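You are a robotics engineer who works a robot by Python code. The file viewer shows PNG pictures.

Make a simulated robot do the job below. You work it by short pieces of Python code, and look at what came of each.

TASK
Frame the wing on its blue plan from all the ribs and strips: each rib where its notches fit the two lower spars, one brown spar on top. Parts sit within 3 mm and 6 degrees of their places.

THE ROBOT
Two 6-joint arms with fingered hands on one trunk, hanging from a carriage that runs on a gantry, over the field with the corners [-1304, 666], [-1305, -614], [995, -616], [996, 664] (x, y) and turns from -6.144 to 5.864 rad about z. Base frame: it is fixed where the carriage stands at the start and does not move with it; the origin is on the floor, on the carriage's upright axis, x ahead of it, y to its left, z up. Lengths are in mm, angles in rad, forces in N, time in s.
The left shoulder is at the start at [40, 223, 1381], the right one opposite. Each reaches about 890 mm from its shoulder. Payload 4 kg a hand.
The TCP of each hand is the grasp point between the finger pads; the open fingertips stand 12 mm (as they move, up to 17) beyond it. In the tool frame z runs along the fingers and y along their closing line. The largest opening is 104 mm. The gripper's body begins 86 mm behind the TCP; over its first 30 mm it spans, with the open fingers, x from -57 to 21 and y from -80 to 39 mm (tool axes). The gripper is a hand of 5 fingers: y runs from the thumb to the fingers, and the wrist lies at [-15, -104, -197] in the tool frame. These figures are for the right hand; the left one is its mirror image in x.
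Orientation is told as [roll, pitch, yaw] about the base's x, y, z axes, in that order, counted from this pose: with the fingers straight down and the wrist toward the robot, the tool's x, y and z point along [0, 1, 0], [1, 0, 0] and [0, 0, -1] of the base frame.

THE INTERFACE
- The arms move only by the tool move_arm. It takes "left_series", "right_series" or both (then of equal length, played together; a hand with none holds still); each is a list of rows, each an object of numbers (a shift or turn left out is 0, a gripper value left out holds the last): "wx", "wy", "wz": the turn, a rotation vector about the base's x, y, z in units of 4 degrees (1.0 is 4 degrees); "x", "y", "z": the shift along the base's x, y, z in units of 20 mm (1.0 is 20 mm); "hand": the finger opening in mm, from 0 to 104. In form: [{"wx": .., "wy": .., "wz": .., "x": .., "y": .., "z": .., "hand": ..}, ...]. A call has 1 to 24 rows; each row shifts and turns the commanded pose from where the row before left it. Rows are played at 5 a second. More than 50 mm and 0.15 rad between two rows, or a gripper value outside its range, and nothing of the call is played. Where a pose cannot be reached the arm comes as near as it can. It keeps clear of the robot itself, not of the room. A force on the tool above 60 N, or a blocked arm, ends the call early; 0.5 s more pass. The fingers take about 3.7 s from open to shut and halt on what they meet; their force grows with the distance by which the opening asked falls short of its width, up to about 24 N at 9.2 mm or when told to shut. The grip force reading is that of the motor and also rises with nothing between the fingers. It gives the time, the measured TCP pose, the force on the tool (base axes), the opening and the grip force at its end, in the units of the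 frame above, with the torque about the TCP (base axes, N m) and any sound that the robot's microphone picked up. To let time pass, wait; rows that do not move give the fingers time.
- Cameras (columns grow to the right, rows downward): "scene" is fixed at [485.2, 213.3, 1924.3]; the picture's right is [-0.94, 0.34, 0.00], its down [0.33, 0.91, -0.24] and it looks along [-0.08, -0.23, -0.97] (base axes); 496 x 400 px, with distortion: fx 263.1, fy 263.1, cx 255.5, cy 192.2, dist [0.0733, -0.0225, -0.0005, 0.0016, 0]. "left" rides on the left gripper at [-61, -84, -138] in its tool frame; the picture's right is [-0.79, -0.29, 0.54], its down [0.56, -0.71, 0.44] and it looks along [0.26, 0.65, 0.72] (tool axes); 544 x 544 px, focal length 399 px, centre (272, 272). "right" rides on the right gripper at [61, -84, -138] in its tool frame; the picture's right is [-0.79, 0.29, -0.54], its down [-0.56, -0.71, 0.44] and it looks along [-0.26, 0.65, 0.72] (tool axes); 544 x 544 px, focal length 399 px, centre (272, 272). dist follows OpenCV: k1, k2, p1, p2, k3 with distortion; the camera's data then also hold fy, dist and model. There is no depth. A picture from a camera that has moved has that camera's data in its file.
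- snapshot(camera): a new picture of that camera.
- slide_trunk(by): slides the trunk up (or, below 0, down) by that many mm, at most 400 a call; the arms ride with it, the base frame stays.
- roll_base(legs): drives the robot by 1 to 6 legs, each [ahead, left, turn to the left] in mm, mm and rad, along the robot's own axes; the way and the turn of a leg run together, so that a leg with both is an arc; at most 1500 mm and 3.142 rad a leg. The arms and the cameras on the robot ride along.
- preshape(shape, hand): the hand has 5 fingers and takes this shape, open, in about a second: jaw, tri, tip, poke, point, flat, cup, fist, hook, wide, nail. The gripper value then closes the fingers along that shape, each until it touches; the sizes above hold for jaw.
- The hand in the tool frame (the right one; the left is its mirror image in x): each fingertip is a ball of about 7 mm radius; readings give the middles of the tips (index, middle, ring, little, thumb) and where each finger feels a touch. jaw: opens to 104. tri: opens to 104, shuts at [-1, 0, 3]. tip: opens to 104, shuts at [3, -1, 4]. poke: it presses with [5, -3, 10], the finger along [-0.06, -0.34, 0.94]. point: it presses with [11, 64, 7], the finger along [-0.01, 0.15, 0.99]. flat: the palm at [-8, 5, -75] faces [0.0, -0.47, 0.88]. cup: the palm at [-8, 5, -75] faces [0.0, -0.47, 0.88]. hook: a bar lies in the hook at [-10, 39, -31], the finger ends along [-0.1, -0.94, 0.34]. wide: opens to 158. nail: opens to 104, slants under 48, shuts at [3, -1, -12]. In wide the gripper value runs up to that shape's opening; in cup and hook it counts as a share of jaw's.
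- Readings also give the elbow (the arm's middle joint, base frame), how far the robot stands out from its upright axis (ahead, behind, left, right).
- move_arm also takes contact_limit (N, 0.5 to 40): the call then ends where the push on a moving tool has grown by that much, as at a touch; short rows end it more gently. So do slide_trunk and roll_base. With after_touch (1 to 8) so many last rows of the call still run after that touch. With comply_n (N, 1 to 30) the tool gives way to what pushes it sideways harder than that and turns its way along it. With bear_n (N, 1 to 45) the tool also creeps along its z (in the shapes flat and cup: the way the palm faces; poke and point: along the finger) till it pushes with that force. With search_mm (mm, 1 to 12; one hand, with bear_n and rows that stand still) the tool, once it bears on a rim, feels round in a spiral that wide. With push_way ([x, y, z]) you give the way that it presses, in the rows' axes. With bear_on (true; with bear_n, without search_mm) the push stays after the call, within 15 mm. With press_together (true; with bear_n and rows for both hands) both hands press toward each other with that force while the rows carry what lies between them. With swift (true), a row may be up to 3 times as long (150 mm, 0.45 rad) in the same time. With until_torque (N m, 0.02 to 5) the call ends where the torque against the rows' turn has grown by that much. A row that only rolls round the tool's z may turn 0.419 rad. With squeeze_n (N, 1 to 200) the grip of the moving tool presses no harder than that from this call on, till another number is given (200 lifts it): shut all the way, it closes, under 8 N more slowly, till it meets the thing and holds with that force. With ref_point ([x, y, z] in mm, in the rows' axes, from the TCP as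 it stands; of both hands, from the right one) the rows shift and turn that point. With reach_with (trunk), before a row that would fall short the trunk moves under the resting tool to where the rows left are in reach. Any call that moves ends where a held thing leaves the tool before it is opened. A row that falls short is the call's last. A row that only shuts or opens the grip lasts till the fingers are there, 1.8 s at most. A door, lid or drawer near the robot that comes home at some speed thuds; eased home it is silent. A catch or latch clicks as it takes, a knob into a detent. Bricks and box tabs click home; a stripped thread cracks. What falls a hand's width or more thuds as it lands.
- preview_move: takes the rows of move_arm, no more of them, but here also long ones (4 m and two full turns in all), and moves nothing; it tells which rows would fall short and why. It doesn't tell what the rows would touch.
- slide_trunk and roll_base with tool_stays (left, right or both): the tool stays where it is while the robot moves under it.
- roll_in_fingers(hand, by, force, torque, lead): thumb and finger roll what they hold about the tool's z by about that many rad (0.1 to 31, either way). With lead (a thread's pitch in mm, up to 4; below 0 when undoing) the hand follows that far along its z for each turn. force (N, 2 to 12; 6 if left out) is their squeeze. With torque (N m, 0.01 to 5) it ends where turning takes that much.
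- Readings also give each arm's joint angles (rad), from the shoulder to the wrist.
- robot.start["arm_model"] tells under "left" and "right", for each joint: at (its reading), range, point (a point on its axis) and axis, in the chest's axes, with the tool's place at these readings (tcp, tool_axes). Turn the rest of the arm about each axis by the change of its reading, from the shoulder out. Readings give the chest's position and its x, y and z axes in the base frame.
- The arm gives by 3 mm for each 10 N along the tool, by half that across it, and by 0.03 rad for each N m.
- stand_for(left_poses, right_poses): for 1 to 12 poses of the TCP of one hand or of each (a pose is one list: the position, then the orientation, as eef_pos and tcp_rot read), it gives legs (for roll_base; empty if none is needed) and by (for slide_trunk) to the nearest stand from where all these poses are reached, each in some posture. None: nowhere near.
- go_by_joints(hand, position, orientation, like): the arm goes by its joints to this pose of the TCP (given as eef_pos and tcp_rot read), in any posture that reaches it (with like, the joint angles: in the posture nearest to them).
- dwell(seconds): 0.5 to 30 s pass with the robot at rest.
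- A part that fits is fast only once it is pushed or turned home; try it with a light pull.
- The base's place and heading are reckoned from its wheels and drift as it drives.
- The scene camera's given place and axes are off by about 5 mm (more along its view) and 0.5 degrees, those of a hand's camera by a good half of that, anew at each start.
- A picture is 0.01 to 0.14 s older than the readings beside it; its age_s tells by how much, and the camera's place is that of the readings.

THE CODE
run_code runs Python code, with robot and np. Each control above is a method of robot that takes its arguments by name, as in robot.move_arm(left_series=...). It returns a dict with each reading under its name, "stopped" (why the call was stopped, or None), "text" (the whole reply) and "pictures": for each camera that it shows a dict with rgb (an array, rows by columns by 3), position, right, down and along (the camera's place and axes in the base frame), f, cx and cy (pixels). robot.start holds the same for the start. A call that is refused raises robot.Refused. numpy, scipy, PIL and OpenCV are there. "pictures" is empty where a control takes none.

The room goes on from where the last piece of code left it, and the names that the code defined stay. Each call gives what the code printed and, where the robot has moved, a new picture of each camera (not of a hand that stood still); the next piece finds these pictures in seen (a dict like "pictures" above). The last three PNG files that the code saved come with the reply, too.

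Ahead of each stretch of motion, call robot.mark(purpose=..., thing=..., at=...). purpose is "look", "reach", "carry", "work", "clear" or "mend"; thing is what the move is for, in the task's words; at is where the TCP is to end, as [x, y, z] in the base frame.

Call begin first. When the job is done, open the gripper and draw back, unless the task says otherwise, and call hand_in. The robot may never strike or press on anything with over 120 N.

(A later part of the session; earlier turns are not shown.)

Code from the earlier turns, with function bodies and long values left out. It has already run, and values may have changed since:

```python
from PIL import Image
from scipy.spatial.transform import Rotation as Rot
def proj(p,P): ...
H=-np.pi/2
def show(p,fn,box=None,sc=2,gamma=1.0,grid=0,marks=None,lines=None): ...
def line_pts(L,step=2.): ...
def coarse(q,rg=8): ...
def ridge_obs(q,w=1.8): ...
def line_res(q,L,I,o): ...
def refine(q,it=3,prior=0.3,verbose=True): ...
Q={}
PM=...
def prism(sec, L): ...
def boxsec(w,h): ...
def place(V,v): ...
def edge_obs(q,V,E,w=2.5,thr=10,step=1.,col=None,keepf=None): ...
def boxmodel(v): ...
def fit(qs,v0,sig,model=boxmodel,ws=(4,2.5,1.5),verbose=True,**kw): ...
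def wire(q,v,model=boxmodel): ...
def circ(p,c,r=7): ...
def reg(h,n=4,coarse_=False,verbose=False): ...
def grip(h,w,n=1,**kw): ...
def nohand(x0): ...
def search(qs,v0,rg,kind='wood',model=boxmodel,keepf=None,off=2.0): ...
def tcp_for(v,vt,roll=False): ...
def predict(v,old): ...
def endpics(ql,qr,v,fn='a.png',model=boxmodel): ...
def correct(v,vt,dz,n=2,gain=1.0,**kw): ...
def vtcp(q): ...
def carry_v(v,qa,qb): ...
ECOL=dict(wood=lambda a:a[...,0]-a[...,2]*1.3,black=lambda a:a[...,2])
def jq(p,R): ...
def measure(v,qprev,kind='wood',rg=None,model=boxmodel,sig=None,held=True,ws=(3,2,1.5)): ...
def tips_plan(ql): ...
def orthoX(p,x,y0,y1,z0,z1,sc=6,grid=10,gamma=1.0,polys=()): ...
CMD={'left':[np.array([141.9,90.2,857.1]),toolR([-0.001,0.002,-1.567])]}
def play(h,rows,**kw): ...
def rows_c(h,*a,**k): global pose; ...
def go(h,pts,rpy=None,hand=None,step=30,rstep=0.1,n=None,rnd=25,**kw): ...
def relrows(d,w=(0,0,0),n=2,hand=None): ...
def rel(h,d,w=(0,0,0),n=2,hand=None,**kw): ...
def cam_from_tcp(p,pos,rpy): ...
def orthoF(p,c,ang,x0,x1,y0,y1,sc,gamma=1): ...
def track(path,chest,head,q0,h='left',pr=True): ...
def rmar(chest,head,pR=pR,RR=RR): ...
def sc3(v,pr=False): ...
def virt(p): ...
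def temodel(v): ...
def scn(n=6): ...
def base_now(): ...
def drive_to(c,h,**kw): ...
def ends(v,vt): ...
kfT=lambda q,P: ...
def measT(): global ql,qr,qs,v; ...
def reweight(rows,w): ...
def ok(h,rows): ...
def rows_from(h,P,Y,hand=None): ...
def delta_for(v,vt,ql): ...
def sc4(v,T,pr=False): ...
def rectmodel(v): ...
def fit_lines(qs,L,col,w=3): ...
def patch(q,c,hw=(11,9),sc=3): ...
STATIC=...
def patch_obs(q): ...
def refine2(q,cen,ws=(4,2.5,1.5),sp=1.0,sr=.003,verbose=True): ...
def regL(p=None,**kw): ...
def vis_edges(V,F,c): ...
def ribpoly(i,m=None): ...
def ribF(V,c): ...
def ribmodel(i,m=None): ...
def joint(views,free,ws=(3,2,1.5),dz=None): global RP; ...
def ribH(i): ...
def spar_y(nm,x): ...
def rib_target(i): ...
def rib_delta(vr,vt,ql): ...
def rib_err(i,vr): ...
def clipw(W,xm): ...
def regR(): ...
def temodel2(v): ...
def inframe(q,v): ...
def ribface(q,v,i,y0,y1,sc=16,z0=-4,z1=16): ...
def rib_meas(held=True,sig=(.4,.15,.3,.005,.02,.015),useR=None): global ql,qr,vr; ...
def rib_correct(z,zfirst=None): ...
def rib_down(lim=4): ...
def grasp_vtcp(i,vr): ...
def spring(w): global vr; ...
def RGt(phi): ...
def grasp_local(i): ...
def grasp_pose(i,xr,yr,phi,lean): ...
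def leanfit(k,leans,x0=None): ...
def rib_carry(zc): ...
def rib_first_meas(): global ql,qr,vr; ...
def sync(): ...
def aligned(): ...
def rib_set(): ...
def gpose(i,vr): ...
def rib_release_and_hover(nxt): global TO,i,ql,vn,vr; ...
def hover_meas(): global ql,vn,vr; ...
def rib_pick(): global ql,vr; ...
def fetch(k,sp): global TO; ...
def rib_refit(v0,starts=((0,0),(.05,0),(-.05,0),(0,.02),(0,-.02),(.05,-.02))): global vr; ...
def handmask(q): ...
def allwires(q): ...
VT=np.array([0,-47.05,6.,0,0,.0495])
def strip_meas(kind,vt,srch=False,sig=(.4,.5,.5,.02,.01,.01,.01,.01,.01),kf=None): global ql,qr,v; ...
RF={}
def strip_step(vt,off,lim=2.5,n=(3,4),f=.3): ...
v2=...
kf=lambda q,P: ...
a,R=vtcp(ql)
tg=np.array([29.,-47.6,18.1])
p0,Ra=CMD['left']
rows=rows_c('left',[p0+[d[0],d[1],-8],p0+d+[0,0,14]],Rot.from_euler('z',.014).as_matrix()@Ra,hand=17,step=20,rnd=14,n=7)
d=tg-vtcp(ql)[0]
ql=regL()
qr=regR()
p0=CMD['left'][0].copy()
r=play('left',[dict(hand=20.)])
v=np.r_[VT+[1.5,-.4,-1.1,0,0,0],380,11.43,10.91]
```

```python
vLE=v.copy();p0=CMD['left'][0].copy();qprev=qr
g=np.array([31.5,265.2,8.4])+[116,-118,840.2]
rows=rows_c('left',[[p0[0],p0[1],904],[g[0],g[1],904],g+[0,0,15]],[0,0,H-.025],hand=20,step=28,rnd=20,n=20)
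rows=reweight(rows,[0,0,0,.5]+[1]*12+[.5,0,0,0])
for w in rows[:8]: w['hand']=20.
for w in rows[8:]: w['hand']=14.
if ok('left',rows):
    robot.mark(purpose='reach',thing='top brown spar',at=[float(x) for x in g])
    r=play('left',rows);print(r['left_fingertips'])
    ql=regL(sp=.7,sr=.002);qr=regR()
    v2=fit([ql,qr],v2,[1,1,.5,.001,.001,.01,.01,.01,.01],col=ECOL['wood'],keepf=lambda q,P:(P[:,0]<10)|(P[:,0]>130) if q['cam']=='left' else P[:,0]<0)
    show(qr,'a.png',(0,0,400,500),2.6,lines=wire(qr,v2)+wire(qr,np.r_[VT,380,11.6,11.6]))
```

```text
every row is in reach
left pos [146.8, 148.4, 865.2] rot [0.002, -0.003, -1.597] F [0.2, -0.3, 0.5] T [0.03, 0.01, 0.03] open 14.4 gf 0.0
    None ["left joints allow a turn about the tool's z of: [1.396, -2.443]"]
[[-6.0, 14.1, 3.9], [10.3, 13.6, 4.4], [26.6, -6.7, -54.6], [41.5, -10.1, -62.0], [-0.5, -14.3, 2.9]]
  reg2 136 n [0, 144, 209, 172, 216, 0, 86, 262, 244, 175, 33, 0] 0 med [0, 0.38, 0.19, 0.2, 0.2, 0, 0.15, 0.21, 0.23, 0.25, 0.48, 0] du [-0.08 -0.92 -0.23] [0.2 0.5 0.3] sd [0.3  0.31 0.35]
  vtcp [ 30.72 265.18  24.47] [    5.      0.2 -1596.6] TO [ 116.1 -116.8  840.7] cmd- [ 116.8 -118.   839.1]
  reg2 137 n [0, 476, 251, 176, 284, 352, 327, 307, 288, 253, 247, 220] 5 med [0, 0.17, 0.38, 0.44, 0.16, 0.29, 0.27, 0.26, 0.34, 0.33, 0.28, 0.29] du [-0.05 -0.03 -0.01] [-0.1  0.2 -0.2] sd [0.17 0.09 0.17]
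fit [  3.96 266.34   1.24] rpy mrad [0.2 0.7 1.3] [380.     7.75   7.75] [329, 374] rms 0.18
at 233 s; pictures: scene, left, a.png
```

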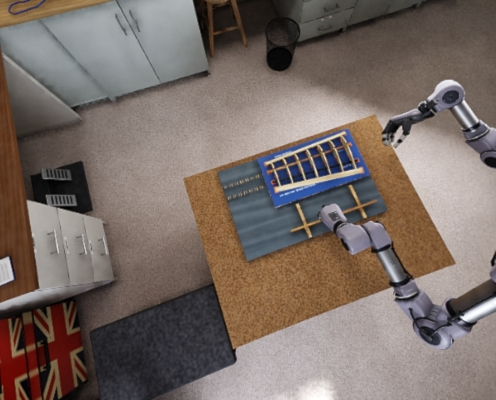

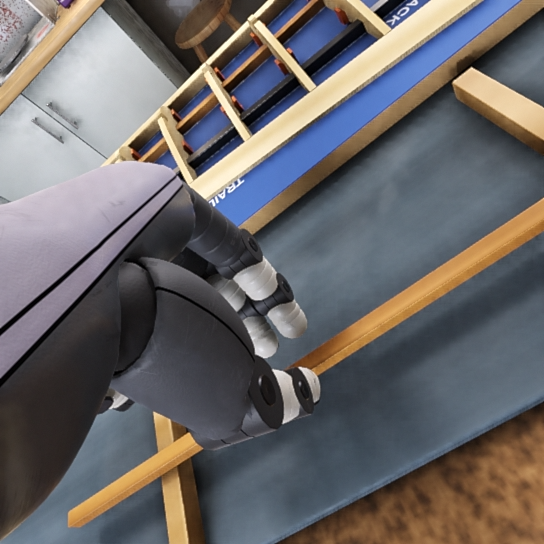

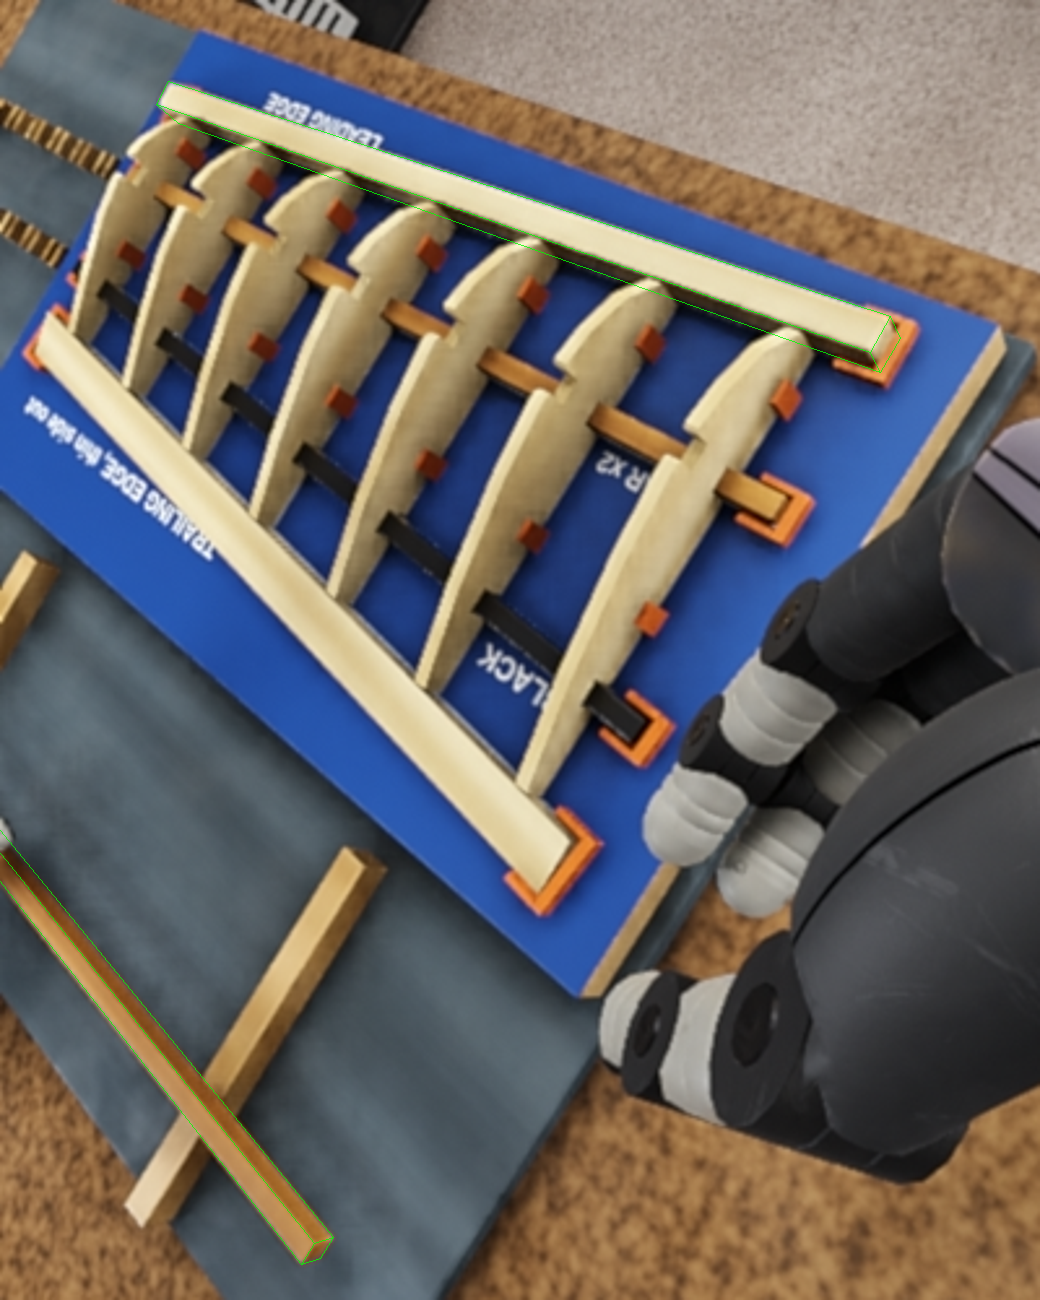

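```python
for k in range(7):
    x=55*(k-3);yt=PM['t0']+PM['ts']*x-3.5;yn=PM['l0']+PM['ls']*x+5
    qs_=[Q[137]]+([Q[136]] if 1<=k<=4 else [])+([Q[125],Q[134]] if k>=2 else [])
    RF[k]=fit(qs_,np.r_[RF[k][:2],0,0,RF[k][4:]],(.3,.4,.05,.001,.02,.006),ribmodel(k),ws=(2,1.5),thr=6,step=.7,keepf=lambda q,P:(P[:,1]<yt)&(P[:,2]>1)&(P[:,1]>yn))
rowsI=[]
for q,ks in ((Q[134],(4,5)),(Q[125],(5,6)),(Q[137],(0,1)),(Q[137],(2,3)),(Q[137],(5,6))):
    rowsI.append(np.vstack([np.array(orthoX(q,55*(k-3)-2.5,-12,12,round(27.4-.023*55*(k-3))-14,round(27.4-.023*55*(k-3))+8,sc=12,grid=4,gamma=.9)) for k in ks]))
Image.fromarray(np.hstack(rowsI)).save('a.png')
# near views of the notch of ribs next to the hand while setting ribs
ims=[]
for qi,k in ((86,1),(96,5),(103,3),(134,3)):
    u=proj(Q[qi],[55*(k-3),0,27.4-.023*55*(k-3)-3]).round().astype(int);show(Q[qi],'b.png',(u[0]-35,u[1]-35,u[0]+35,u[1]+35),8);ims.append(np.array(Image.open('b.png')))
Image.fromarray(np.vstack([np.hstack(ims[:2]),np.hstack(ims[2:])])).save('b.png')
```

```text
fit [-164.2     0.09    0.01] rpy mrad [-0.  -0.7  1. ] [] [551] rms 0.19
fit [-109.27    0.28    0.06] rpy mrad [ 1.5 -0.1  7.7] [] [530, 120] rms 0.23
fit [-54.94   0.24   0.09] rpy mrad [ 0.7  2.5 -3. ] [] [495, 442, 238, 120] rms 0.26
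fit [0.12 0.59 0.06] rpy mrad [-0.1 -3.1 -6.8] [] [474, 402, 362, 218] rms 0.25
fit [55.09  0.47  0.05] rpy mrad [ 0.  -1.3  0.4] [] [434, 293, 120, 109] rms 0.25
fit [109.96   0.56   0.04] rpy mrad [-0.1 -5.5  1.1] [] [405, 118, 111] rms 0.25
fit [165.21   0.84   0.02] rpy mrad [  0.2 -19.5   5.9] [] [386, 178, 33] rms 0.24
at 233 s; pictures: a.png, b.png
```

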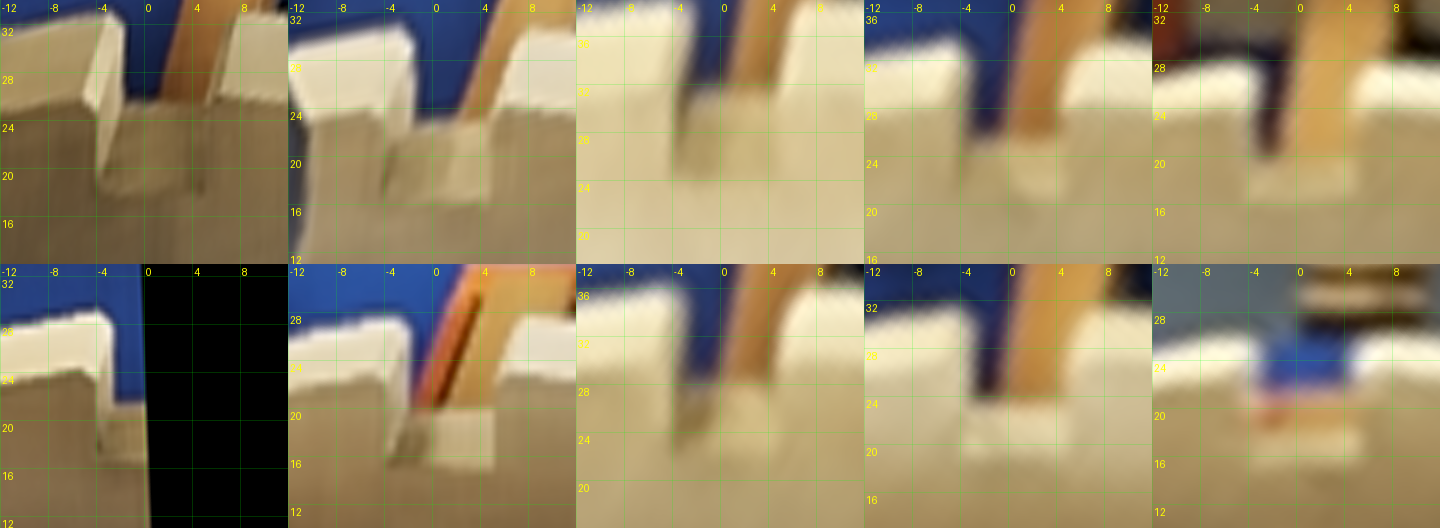

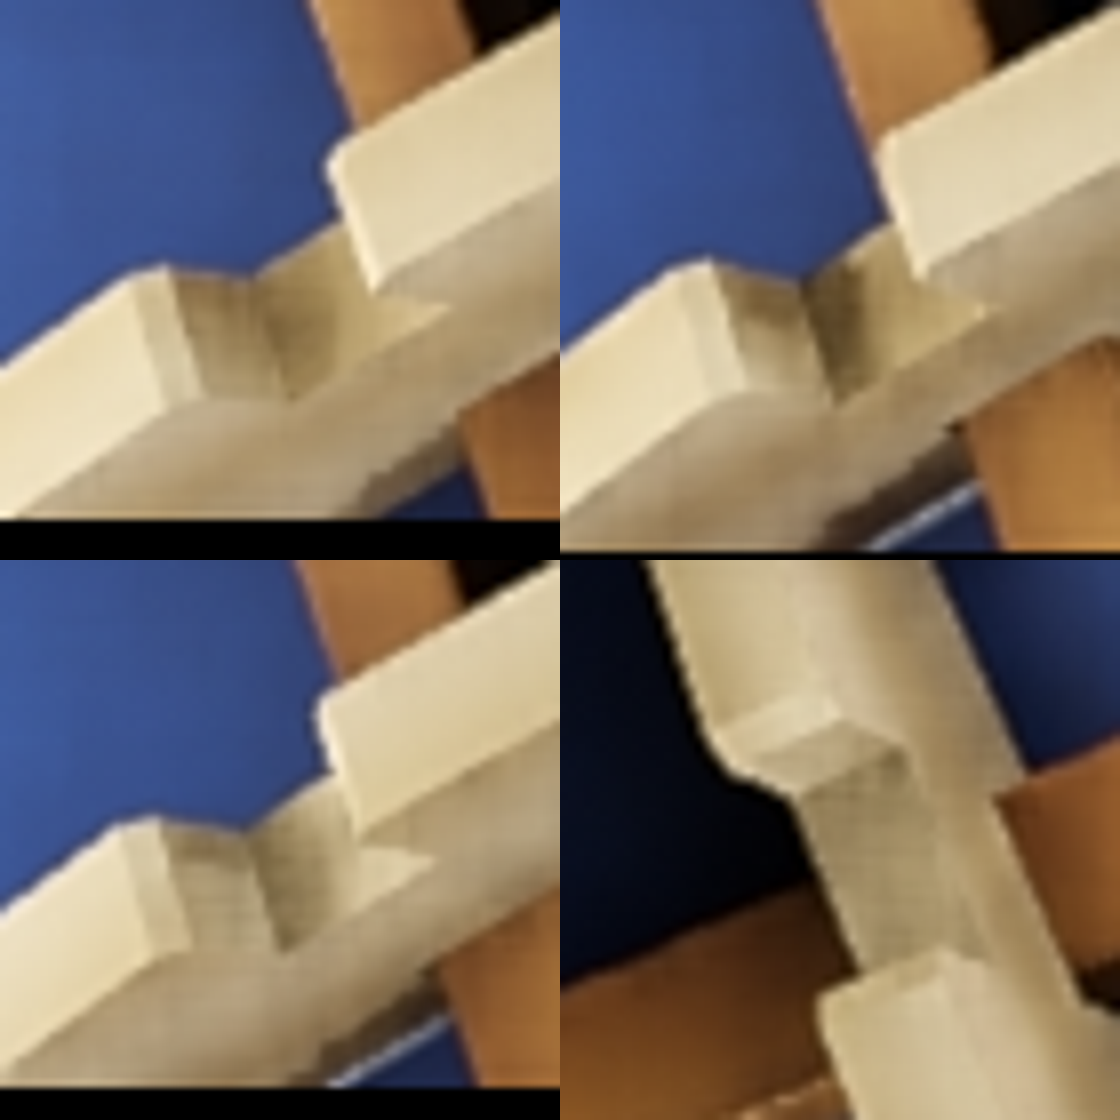

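```python
for k in range(7): STATIC['r%d'%k]=(RF[k],ribmodel(k),'rib',400)
r=rel('left',[.3,-.2,-15.0],n=4,contact_limit=3)
VT=np.array([0,.44,23.2,0,.0228,.0021])
if not r['stopped']:
    r=grip('left',0,2,squeeze_n=10)
    ql=regL(sp=.7,sr=.002);qr=regR();kf=nohand(31)
    v=search([ql,qr],v2,[1.5,3,0,0,0,.05,0,0,0],'wood',keepf=kf)
    v=fit([ql,qr],v,[1,1,.5,.03,.005,.01,.01,.01,.01],col=ECOL['wood'],keepf=kf)
    show(ql,'b.png',(0,130,544,544),2.2,lines=wire(ql,v))
    show(qr,'a.png',(0,260,200,500),4,lines=wire(qr,v))
```

```text
left pos [147.3, 147.6, 848.8] rot [0.002, -0.003, -1.599] F [-0.3, -1.2, 0.3] T [0.01, 0.0, 0.02] open 14.4 gf 0.0
    None ["left joints allow a turn about the tool's z of: [1.571, -2.443]"]
left pos [147.4, 147.5, 849.1] rot [0.002, -0.003, -1.597] F [-0.2, 0.0, 0.0] T [0.02, -0.01, -0.03] open 2.9 gf 9.8
    None ['left_mean force: [-0.13, -0.18, 0.2]', 'left_touch: [[-7.0, 4.3, 3.6], [11.2, 1.9, 4.0], -, -, [-0.1, -5.1, 2.2]]', 'right_mean force: [-0.03, -0.01, 0.11]', "left joints allow a turn about the tool's z of: [1.571, -2.443]"]
  tips [[-6.2, 9.5, 4.6], [9.5, 6.1, 4.4], [0.3, -10.4, 3.1]]
  reg2 138 n [0, 148, 197, 171, 191, 0, 19, 212, 246, 195, 85, 0] 0 med [0, 0.38, 0.2, 0.2, 0.18, 0, 0.06, 0.19, 0.21, 0.12, 0.19, 0] du [-0.32 -0.33  0.18] [-0.1  0.1  0.1] sd [0.29 0.32 0.33]
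  vtcp [ 31.08 264.87   8.78] [    5.4    -0.1 -1596.9] TO [ 116.3 -117.4  840.3] cmd- [ 116.7 -117.9  839.8]
  reg2 139 n [0, 477, 251, 170, 289, 352, 332, 310, 296, 267, 256, 229] 5 med [0, 0.14, 0.3, 0.44, 0.15, 0.2, 0.21, 0.24, 0.26, 0.28, 0.29, 0.29] du [ 0.12  0.15 -0.01] [ 0.1 -0.1 -0.1] sd [0.17 0.08 0.17]
fit [  4.44 264.63   1.59] rpy mrad [49.2 -0.4 66. ] [380.     7.74   7.74] [358, 391] rms 0.21
at 236 s; pictures: scene, left, b.png, a.png
```

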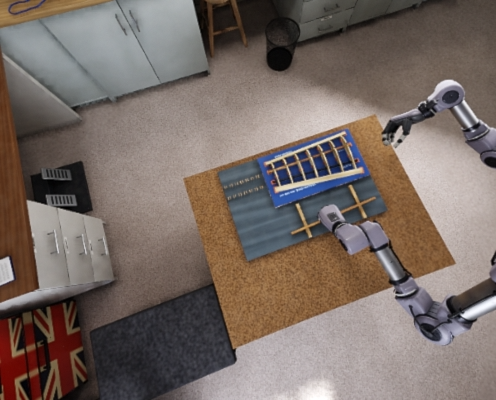

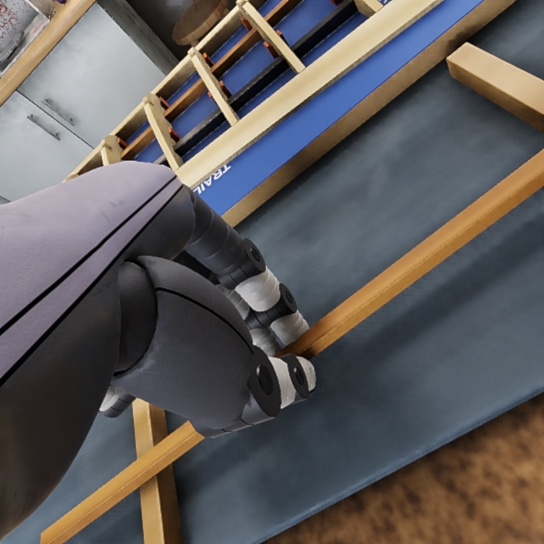

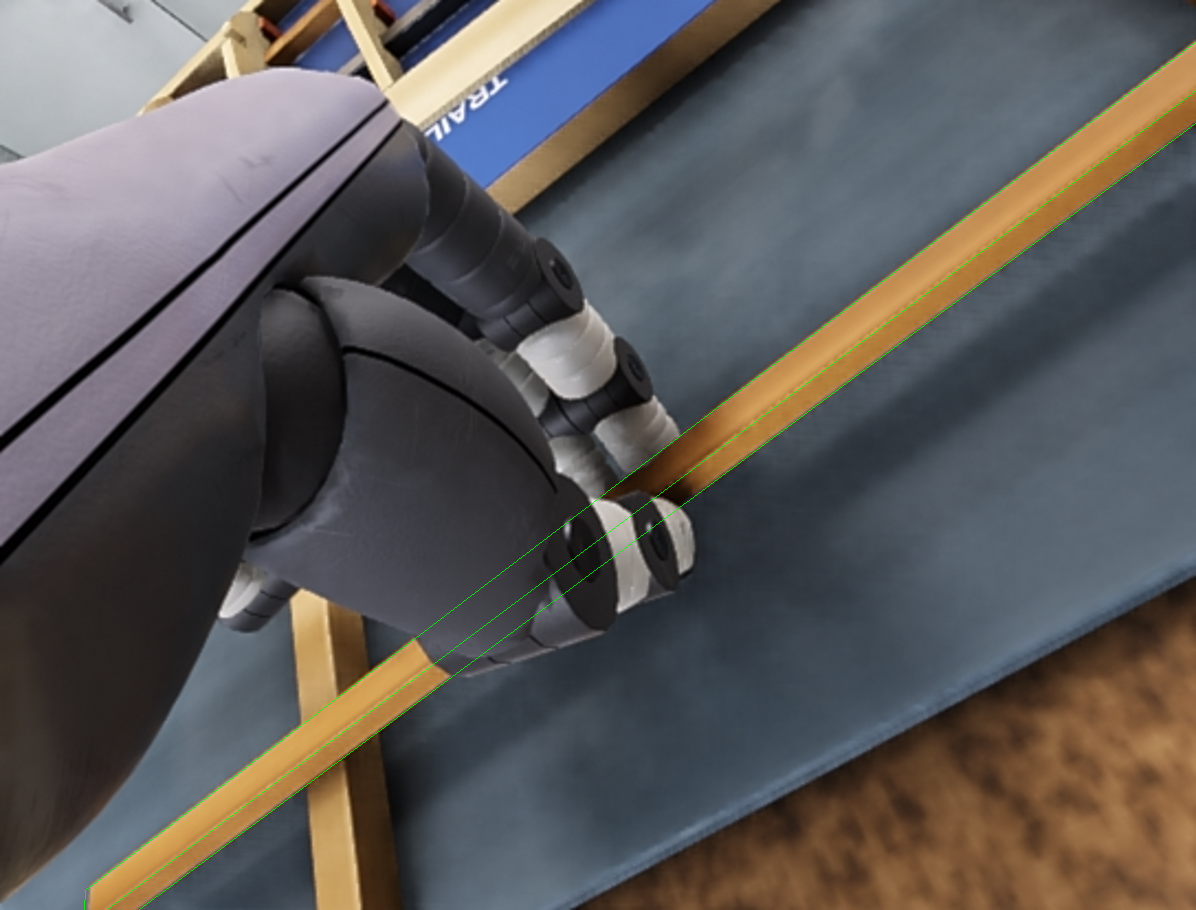

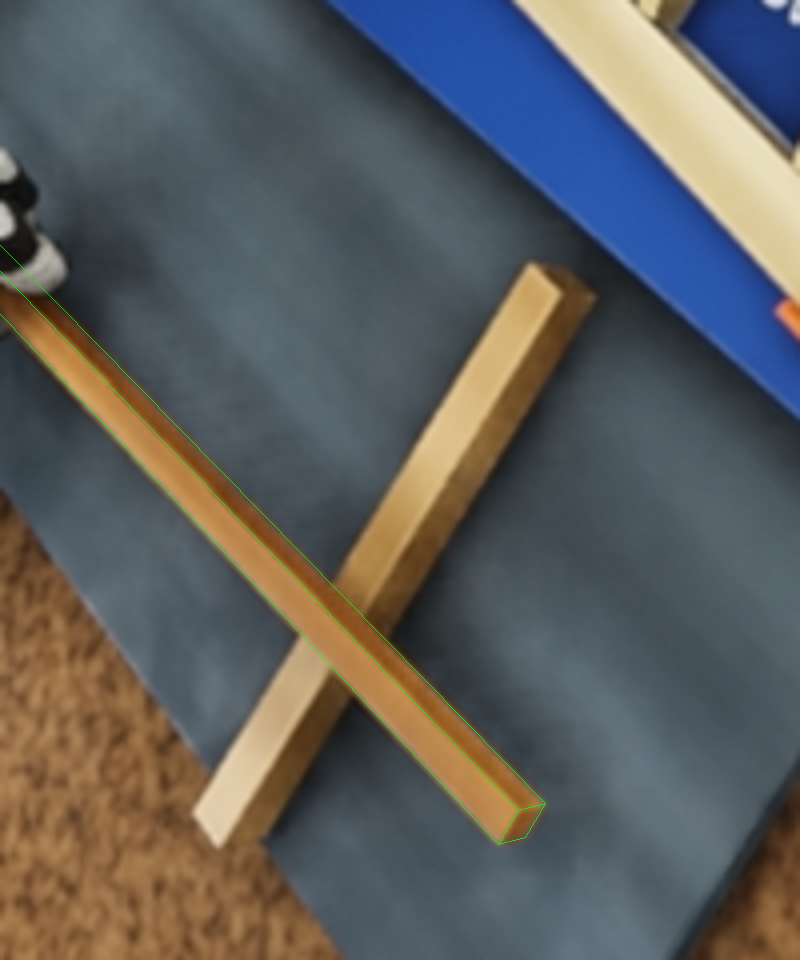

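```python
d,dR=delta_for(v,VT+[0,0,17,0,.014,-.004],ql);p0,Ra=CMD['left'];p0=p0.copy()
pt=vtcp(ql)[0]+d+[115.8,-118,839.7];z=p0[2]+58;print(d,pt)
rows=rows_c('left',[[p0[0],p0[1],z],[pt[0],pt[1],z],pt],dR@Ra,step=28,rnd=20,n=22)
rows=reweight(rows,[0,0,0,.5]+[1]*13+[.5,0,0,0,0])
print(np.cumsum(np.array([[w['x']*20,w['y']*20,w['z']*20] for w in rows]),0).round(1).T)
if ok('left',rows):
    robot.mark(purpose='carry',thing='top brown spar',at=[float(x) for x in pt-[0,0,17]])
    r=play('left',rows)
    strip_meas('wood',VT,True)
```

```text
[  -4.233 -265.995   37.616] [ 142.646 -119.125  886.097]
[[   0.     0.     0.     0.    -0.1   -0.4   -0.8   -1.1   -1.5   -1.9   -2.2   -2.6   -3.    -3.3   -3.7   -4.1   -4.4   -4.8   -5.1   -5.2   -5.2   -5.2]
 [   0.     0.     0.     0.    -4.   -21.1  -40.   -58.9  -77.7  -96.6 -115.5 -134.4 -153.2 -172.1 -191.  -209.9 -228.8 -247.1 -261.2 -266.1 -266.1 -266.1]
 [   2.7    9.4   19.9   34.3   51.8   58.    58.    58.    58.    58.    58.    58.    58.    58.    58.    58.    58.    58.    55.4   46.9   40.2   37.5]]
every row is in reach
left pos [141.7, -120.1, 886.4] rot [-0.036, -0.008, -1.666] F [0.0, -0.8, -0.2] T [0.01, 0.02, 0.0] open 2.9 gf 10.6
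    None ['left_touch: [[-7.3, 3.7, 4.3], [10.3, 1.5, 4.2], -, -, [0.0, -4.7, 2.9]]', "left joints allow a turn about the tool's z of: [1.222, -1.047]"]
  reg2 140 n [0, 95, 152, 23, 0, 0, 51, 162, 234, 68, 72, 72] 0 med [0, 0.23, 0.19, 0.32, 0, 0, 1.01, 0.2, 0.19, 0.09, 0.19, 0.33] du [0.28 0.07 0.05] [ 0.1 -0.6  1.6] sd [0.06 0.14 0.14]
  vtcp [25.98 -2.33 45.95] [  -31.9    -4.8 -1664.5] TO [ 115.7 -117.8  840.4] cmd- [ 116.7 -116.8  840.1]
  reg2 141 n [0, 419, 192, 135, 263, 333, 303, 281, 271, 212, 174, 161] 4 med [0, 0.1, 0.55, 0.48, 0.1, 0.21, 0.23, 0.25, 0.33, 0.28, 0.29, 0.3] du [-0.    0.06 -0.08] [ 0.2  0.  -0. ] sd [0.17 0.09 0.17]
pred
  end errors root [-1.23 -0.5  19.27] tip [-1.27 -1.95 13.81]
search
  end errors root [-1.23 -4.31 16.58] tip [-1.27  1.49 16.77]
fit [-0.79 -0.84 40.08] rpy mrad [31.9 44.7  4.6] [380.     7.74   7.74] [344, 281] rms 0.28
  end errors root [-1.13 -1.76 21.03] tip [-1.23 -0.8  12.69]
at 240 s; pictures: scene, left, a.png
```

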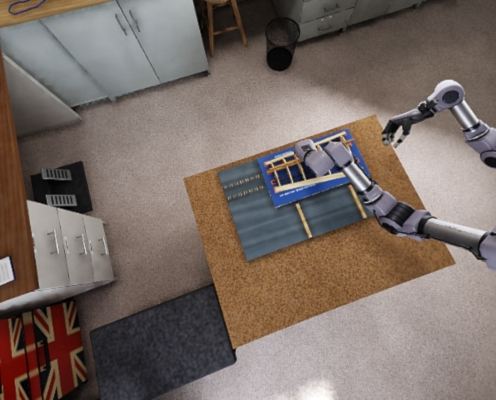

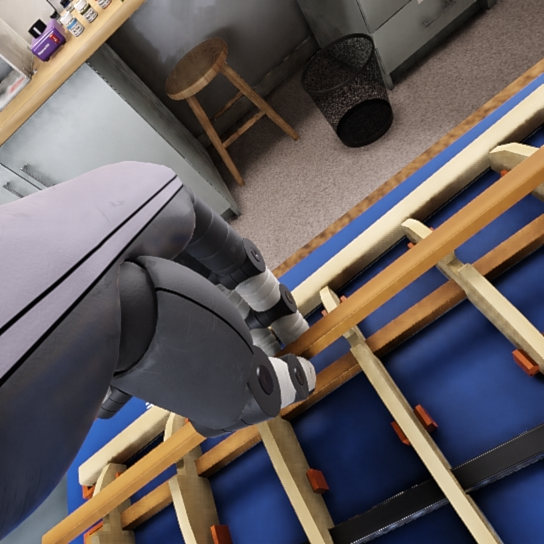

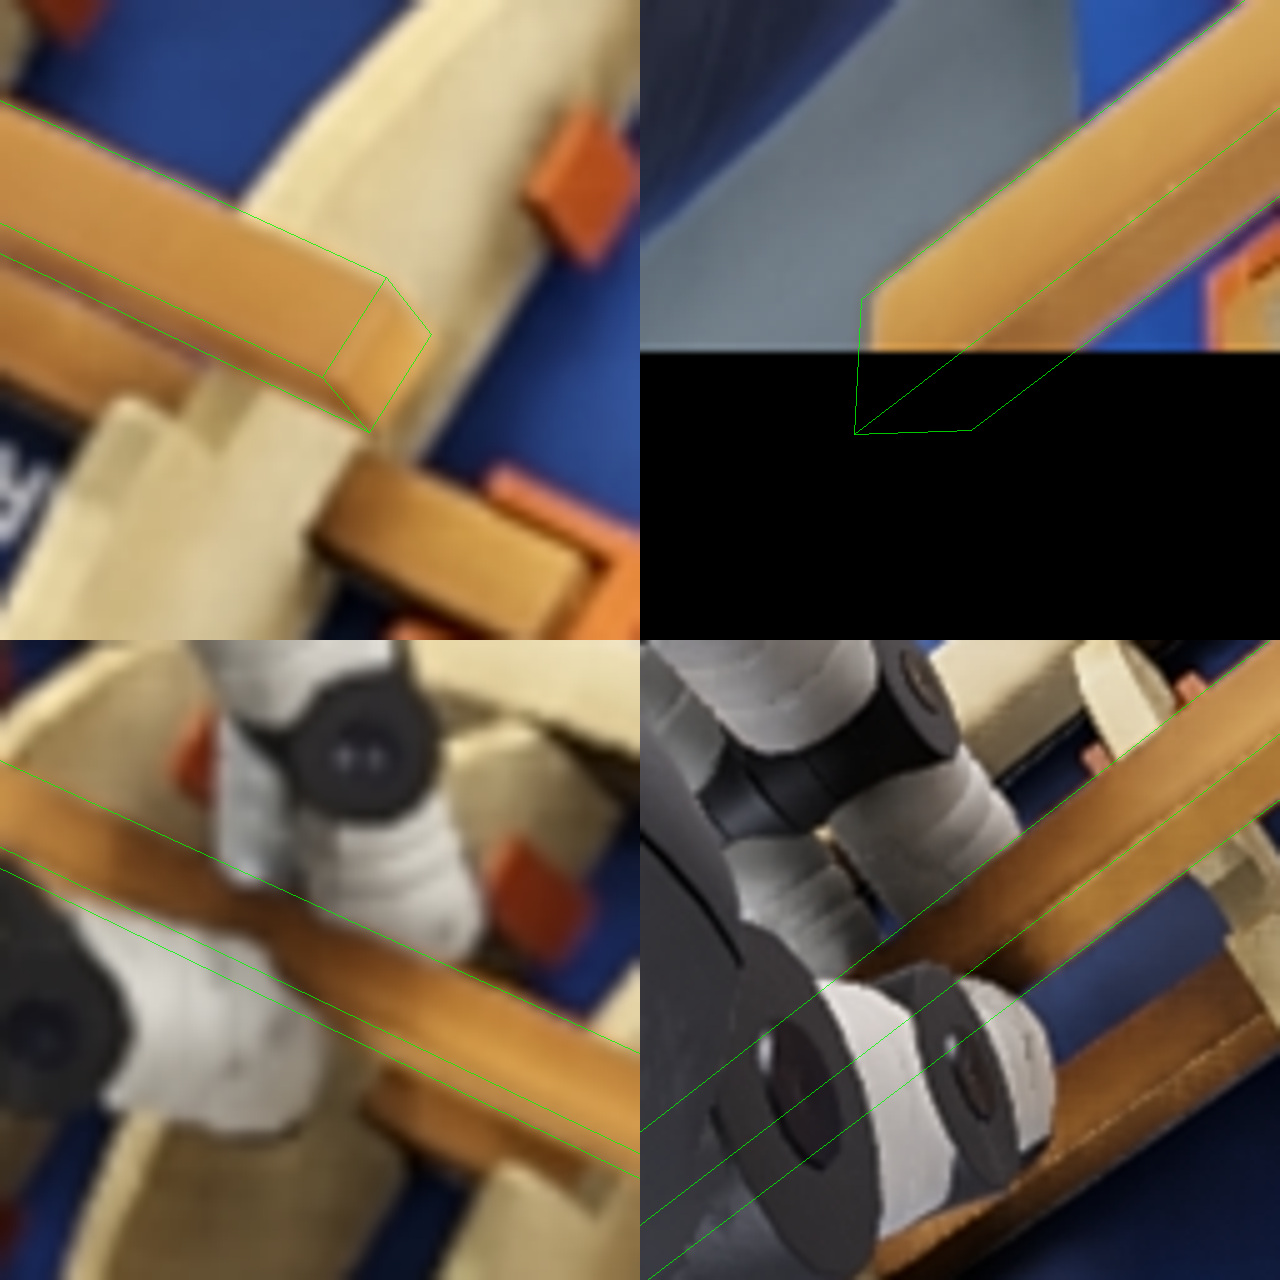

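```python
r=strip_step(VT,[0.9,0,9.8],f=.25)
strip_meas('wood',VT,sig=(.3,.5,.5,.02,.004,.006,.01,.01,.01))
```

```text
cmd [ 1.55  1.21 -6.5 ] [  0.1 -21.9  -2.5]
left pos [143.3, -118.1, 880.1] rot [-0.017, -0.003, -1.667] F [1.0, -0.7, 0.1] T [0.02, 0.0, 0.0] open 2.0 gf 10.3
    None ['left_touch: [[-6.1, 3.8, 4.8], [10.2, 2.0, 4.8], -, -, [0.8, -4.7, 3.3]]', "left joints allow a turn about the tool's z of: [1.222, -0.873]"]
  reg2 142 n [0, 96, 146, 19, 0, 0, 54, 156, 235, 91, 96, 74] 0 med [0, 0.38, 0.17, 0.11, 0, 0, 0.97, 0.19, 0.2, 0.08, 0.18, 0.28] du [ 0.34 -0.19  0.29] [-0.7 -0.4  2.9] sd [0.06 0.13 0.13]
  vtcp [27.64 -0.59 39.89] [  -13.1    -0.7 -1664.2] TO [ 115.7 -117.5  840.2] cmd- [ 116.6 -117.3  839.7]
  reg2 143 n [0, 422, 179, 135, 274, 336, 301, 285, 276, 215, 178, 161] 4 med [0, 0.12, 0.46, 0.52, 0.17, 0.2, 0.23, 0.25, 0.35, 0.27, 0.25, 0.38] du [ 0.11 -0.05  0.07] [-0.  -0.1 -0. ] sd [0.17 0.09 0.17]
pred
  end errors root [ 0.75 -0.1  10.86] tip [0.75 1.03 9.8 ]
fit [ 1.05  1.17 33.4 ] rpy mrad [33.8 27.9 10.1] [380.     7.74   7.74] [56, 21] rms 0.35
  end errors root [ 0.83 -0.79 11.19] tip [0.81 2.25 9.25]
at 242 s; pictures: scene, left, a.png
```

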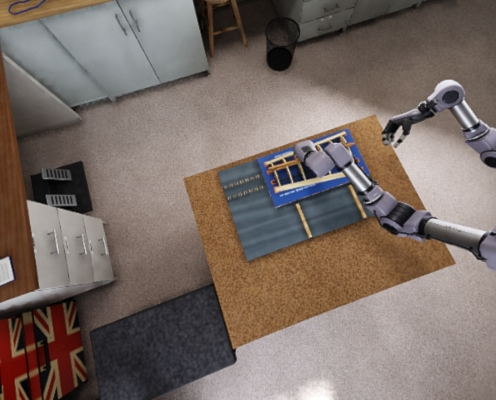

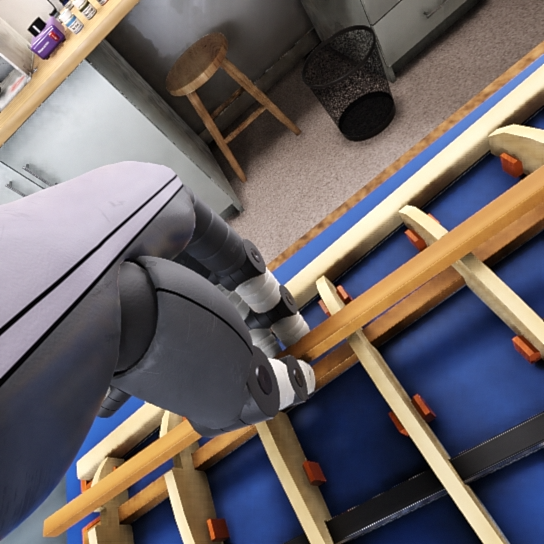

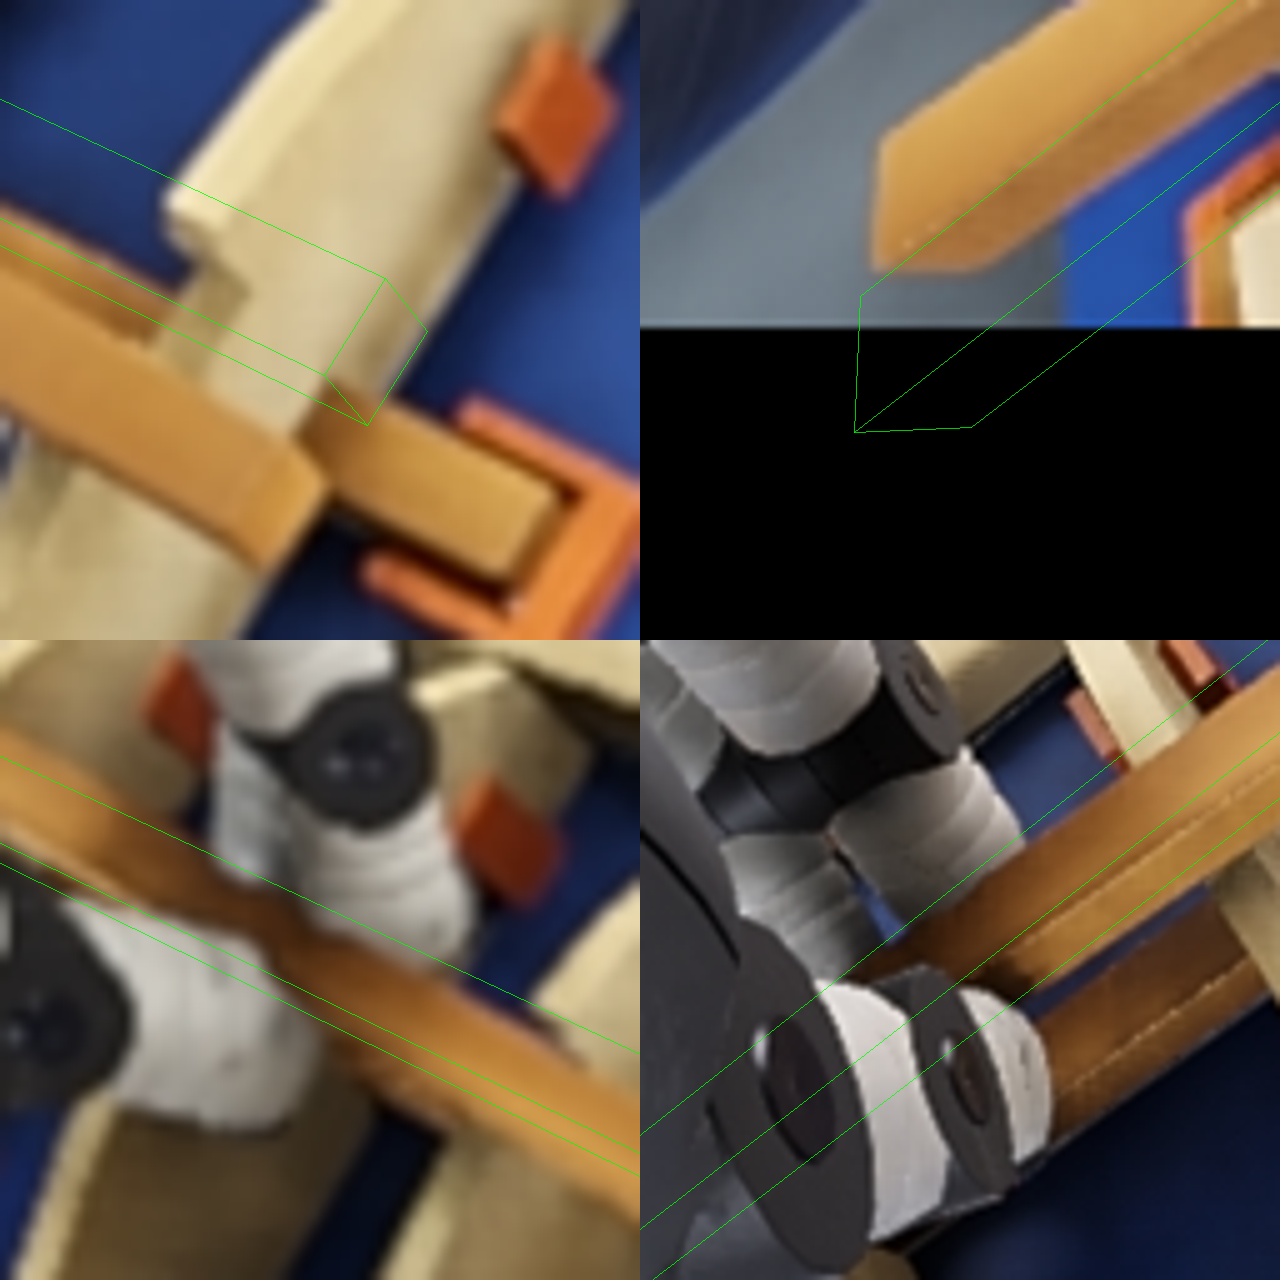

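```python
import time
qa=ql
time.sleep(1.0)
ql=regL();qr=regR();kf=nohand(28)
print('image change',np.abs(qa['rgb']-ql['rgb'])[440:544,30:190].mean())
v0=v.copy();v0[5]=-.05;v0[1]=1.2
v=search([ql,qr],v0,[0,2,1,0,.012,.03,0,0,0],'wood',keepf=kf);ends(v,VT)
v=fit([ql,qr],v,(.3,.5,.5,.02,.01,.01,.01,.01,.01),col=ECOL['wood'],keepf=kf,ws=(3,2,1.5));ends(v,VT);endpics(ql,qr,v)
vv=fit([qa,Q[143]],v,(.3,.5,.5,.02,.01,.01,.01,.01,.01),col=ECOL['wood'],keepf=kf,ws=(3,2,1.5));ends(vv,VT)
print(r['left_fingertips'])
```

```text
reg2 144 n [0, 97, 147, 20, 0, 0, 54, 156, 235, 91, 96, 75] 0 med [0, 0.37, 0.18, 0.12, 0, 0, 0.97, 0.2, 0.2, 0.07, 0.18, 0.29] du [ 0.34 -0.19  0.29] [-0.8 -0.4  2.8] sd [0.06 0.13 0.13]
  vtcp [27.64 -0.59 39.89] [  -13.1    -0.7 -1664.2] TO [ 115.7 -117.5  840.2] cmd- [ 116.6 -117.3  839.7]
  reg2 145 n [0, 423, 179, 134, 273, 336, 301, 286, 276, 215, 178, 161] 4 med [0, 0.16, 0.47, 0.47, 0.17, 0.21, 0.23, 0.25, 0.35, 0.26, 0.25, 0.36] du [ 0.02 -0.01 -0.02] [ 0. -0.  0.] sd [0.17 0.09 0.17]
image change 1.4777493
  end errors root [ 1.06 11.91 12.16] tip [ 0.58 -6.94  8.65]
fit [ 0.95  2.86 33.38] rpy mrad [ 23.   31.8 -47.3] [380.     7.74   7.74] [363, 330] rms 0.3
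  end errors root [ 0.96 11.8  11.91] tip [ 0.49 -6.96  8.49]
fit [ 0.87  2.88 33.41] rpy mrad [ 18.9  31.7 -47.2] [380.     7.74   7.74] [362, 331] rms 0.3
  end errors root [ 0.89 11.8  11.92] tip [ 0.41 -6.92  8.53]
[[-5.8, 8.1, 4.2], [9.5, 6.1, 4.4], [26.9, -3.7, -66.3], [42.7, -7.0, -70.4], [0.9, -12.1, 3.1]]
at 242 s; pictures: a.png
```

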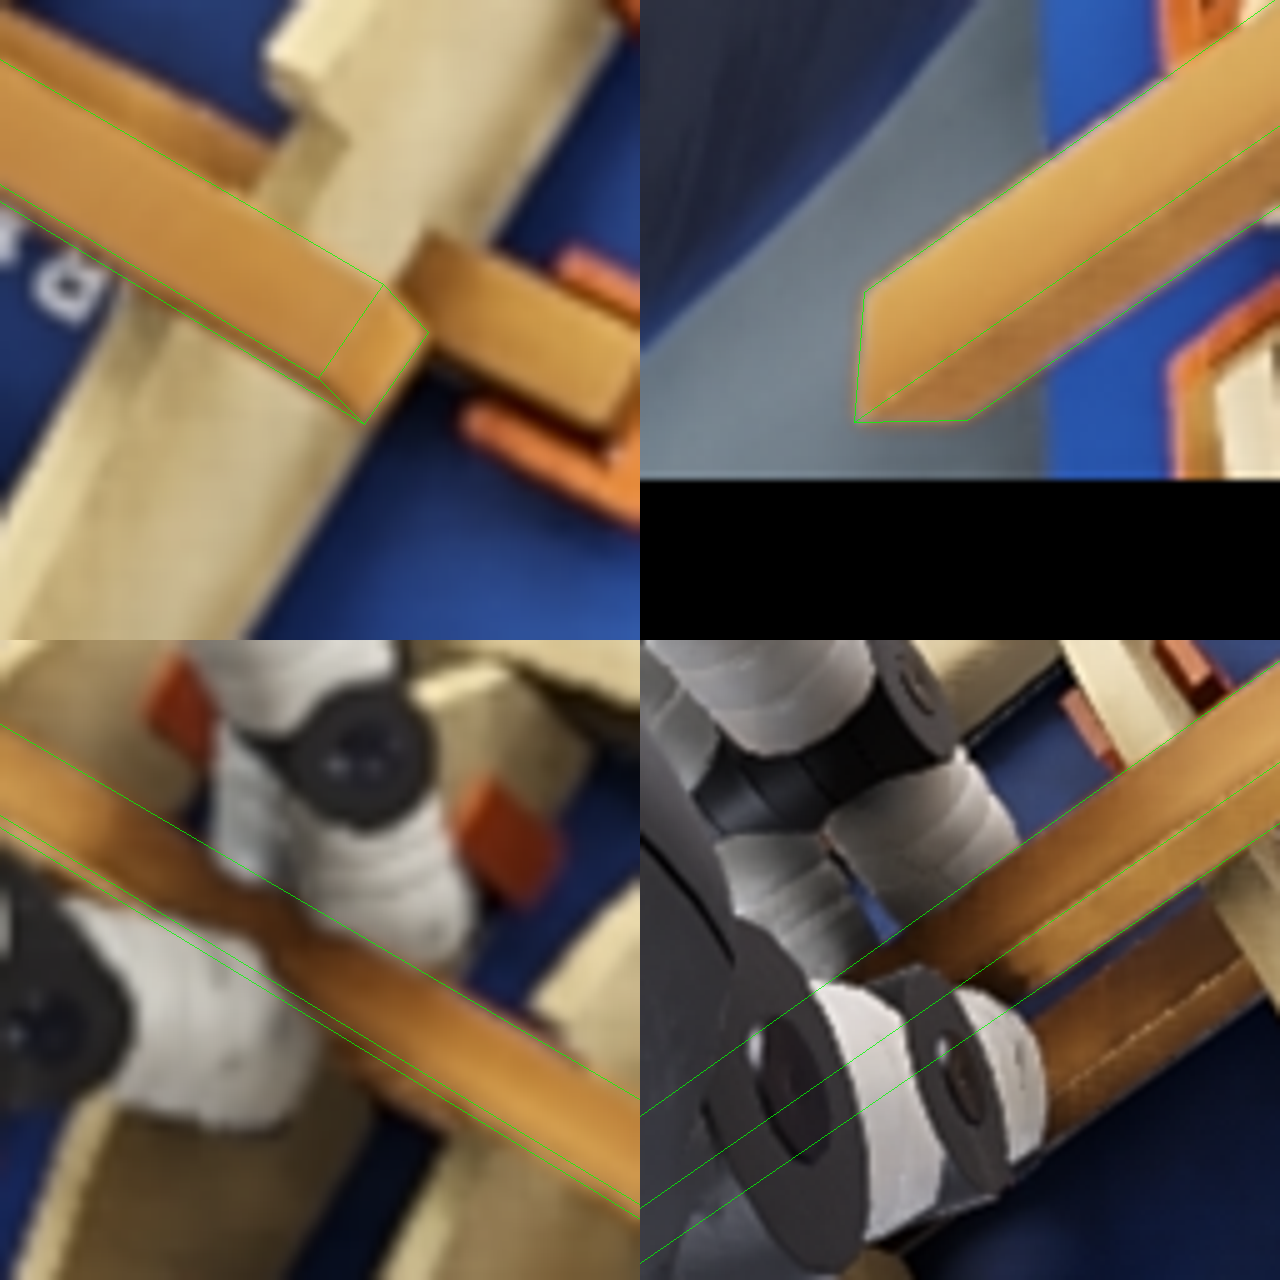

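```python
d,dR=delta_for(v,VT+[.8,0,10.5,0,0,0],ql);w=Rot.from_matrix(dR).as_rotvec();print(d,w)
r=play('left',relrows([0,0,d[2]],w*[1,1,.1],n=2)+relrows(d*[1,1,0],w*[0,0,.9],n=5),contact_limit=2.5)
strip_meas('wood',VT,True,sig=(.3,.5,.5,.02,.01,.01,.01,.01,.01))
```

```text
[-0.074 -1.101  0.561] [-0.    -0.009  0.049]
left pos [144.9, -119.2, 881.7] rot [-0.001, 0.001, -1.617] F [-0.2, -0.6, -0.1] T [0.03, 0.01, 0.01] open 1.8 gf 9.9
    None ['left_touch: [[-7.4, 3.4, 4.0], [9.4, 2.5, 4.2], -, -, [1.7, -4.6, 2.5]]', "left joints allow a turn about the tool's z of: [1.222, -0.873]"]
  reg2 146 n [0, 93, 163, 22, 0, 0, 38, 151, 233, 89, 92, 89] 0 med [0, 0.28, 0.16, 0.42, 0, 0, 1.11, 0.15, 0.2, 0.11, 0.19, 0.27] du [-1.47  0.15 -0.94] [-0.9  0.5  0.5] sd [0.06 0.13 0.13]
  vtcp [27.43 -1.35 40.26] [    2.1     3.1 -1616.5] TO [ 117.5 -117.8  841.4] cmd- [ 116.7 -117.7  839.9]
  reg2 147 n [0, 418, 98, 136, 271, 330, 300, 277, 264, 217, 186, 142] 4 med [0, 0.17, 0.39, 0.53, 0.16, 0.21, 0.23, 0.24, 0.27, 0.28, 0.32, 0.31] du [ 0.    0.02 -0.07] [ 0. -0.  0.] sd [0.17 0.09 0.17]
pred
  end errors root [0.48 0.71 8.96] tip [ 0.47  0.09 11.37]
search
  end errors root [ 0.48 -1.71 10.95] tip [0.46 1.17 9.34]
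fit [ 0.78  0.49 33.77] rpy mrad [11.3 31.9  7.6] [380.     7.74   7.74] [370, 267] rms 0.27
  end errors root [ 0.55 -1.   12.32] tip [0.53 1.09 8.85]
at 244 s; pictures: scene, a.png
```

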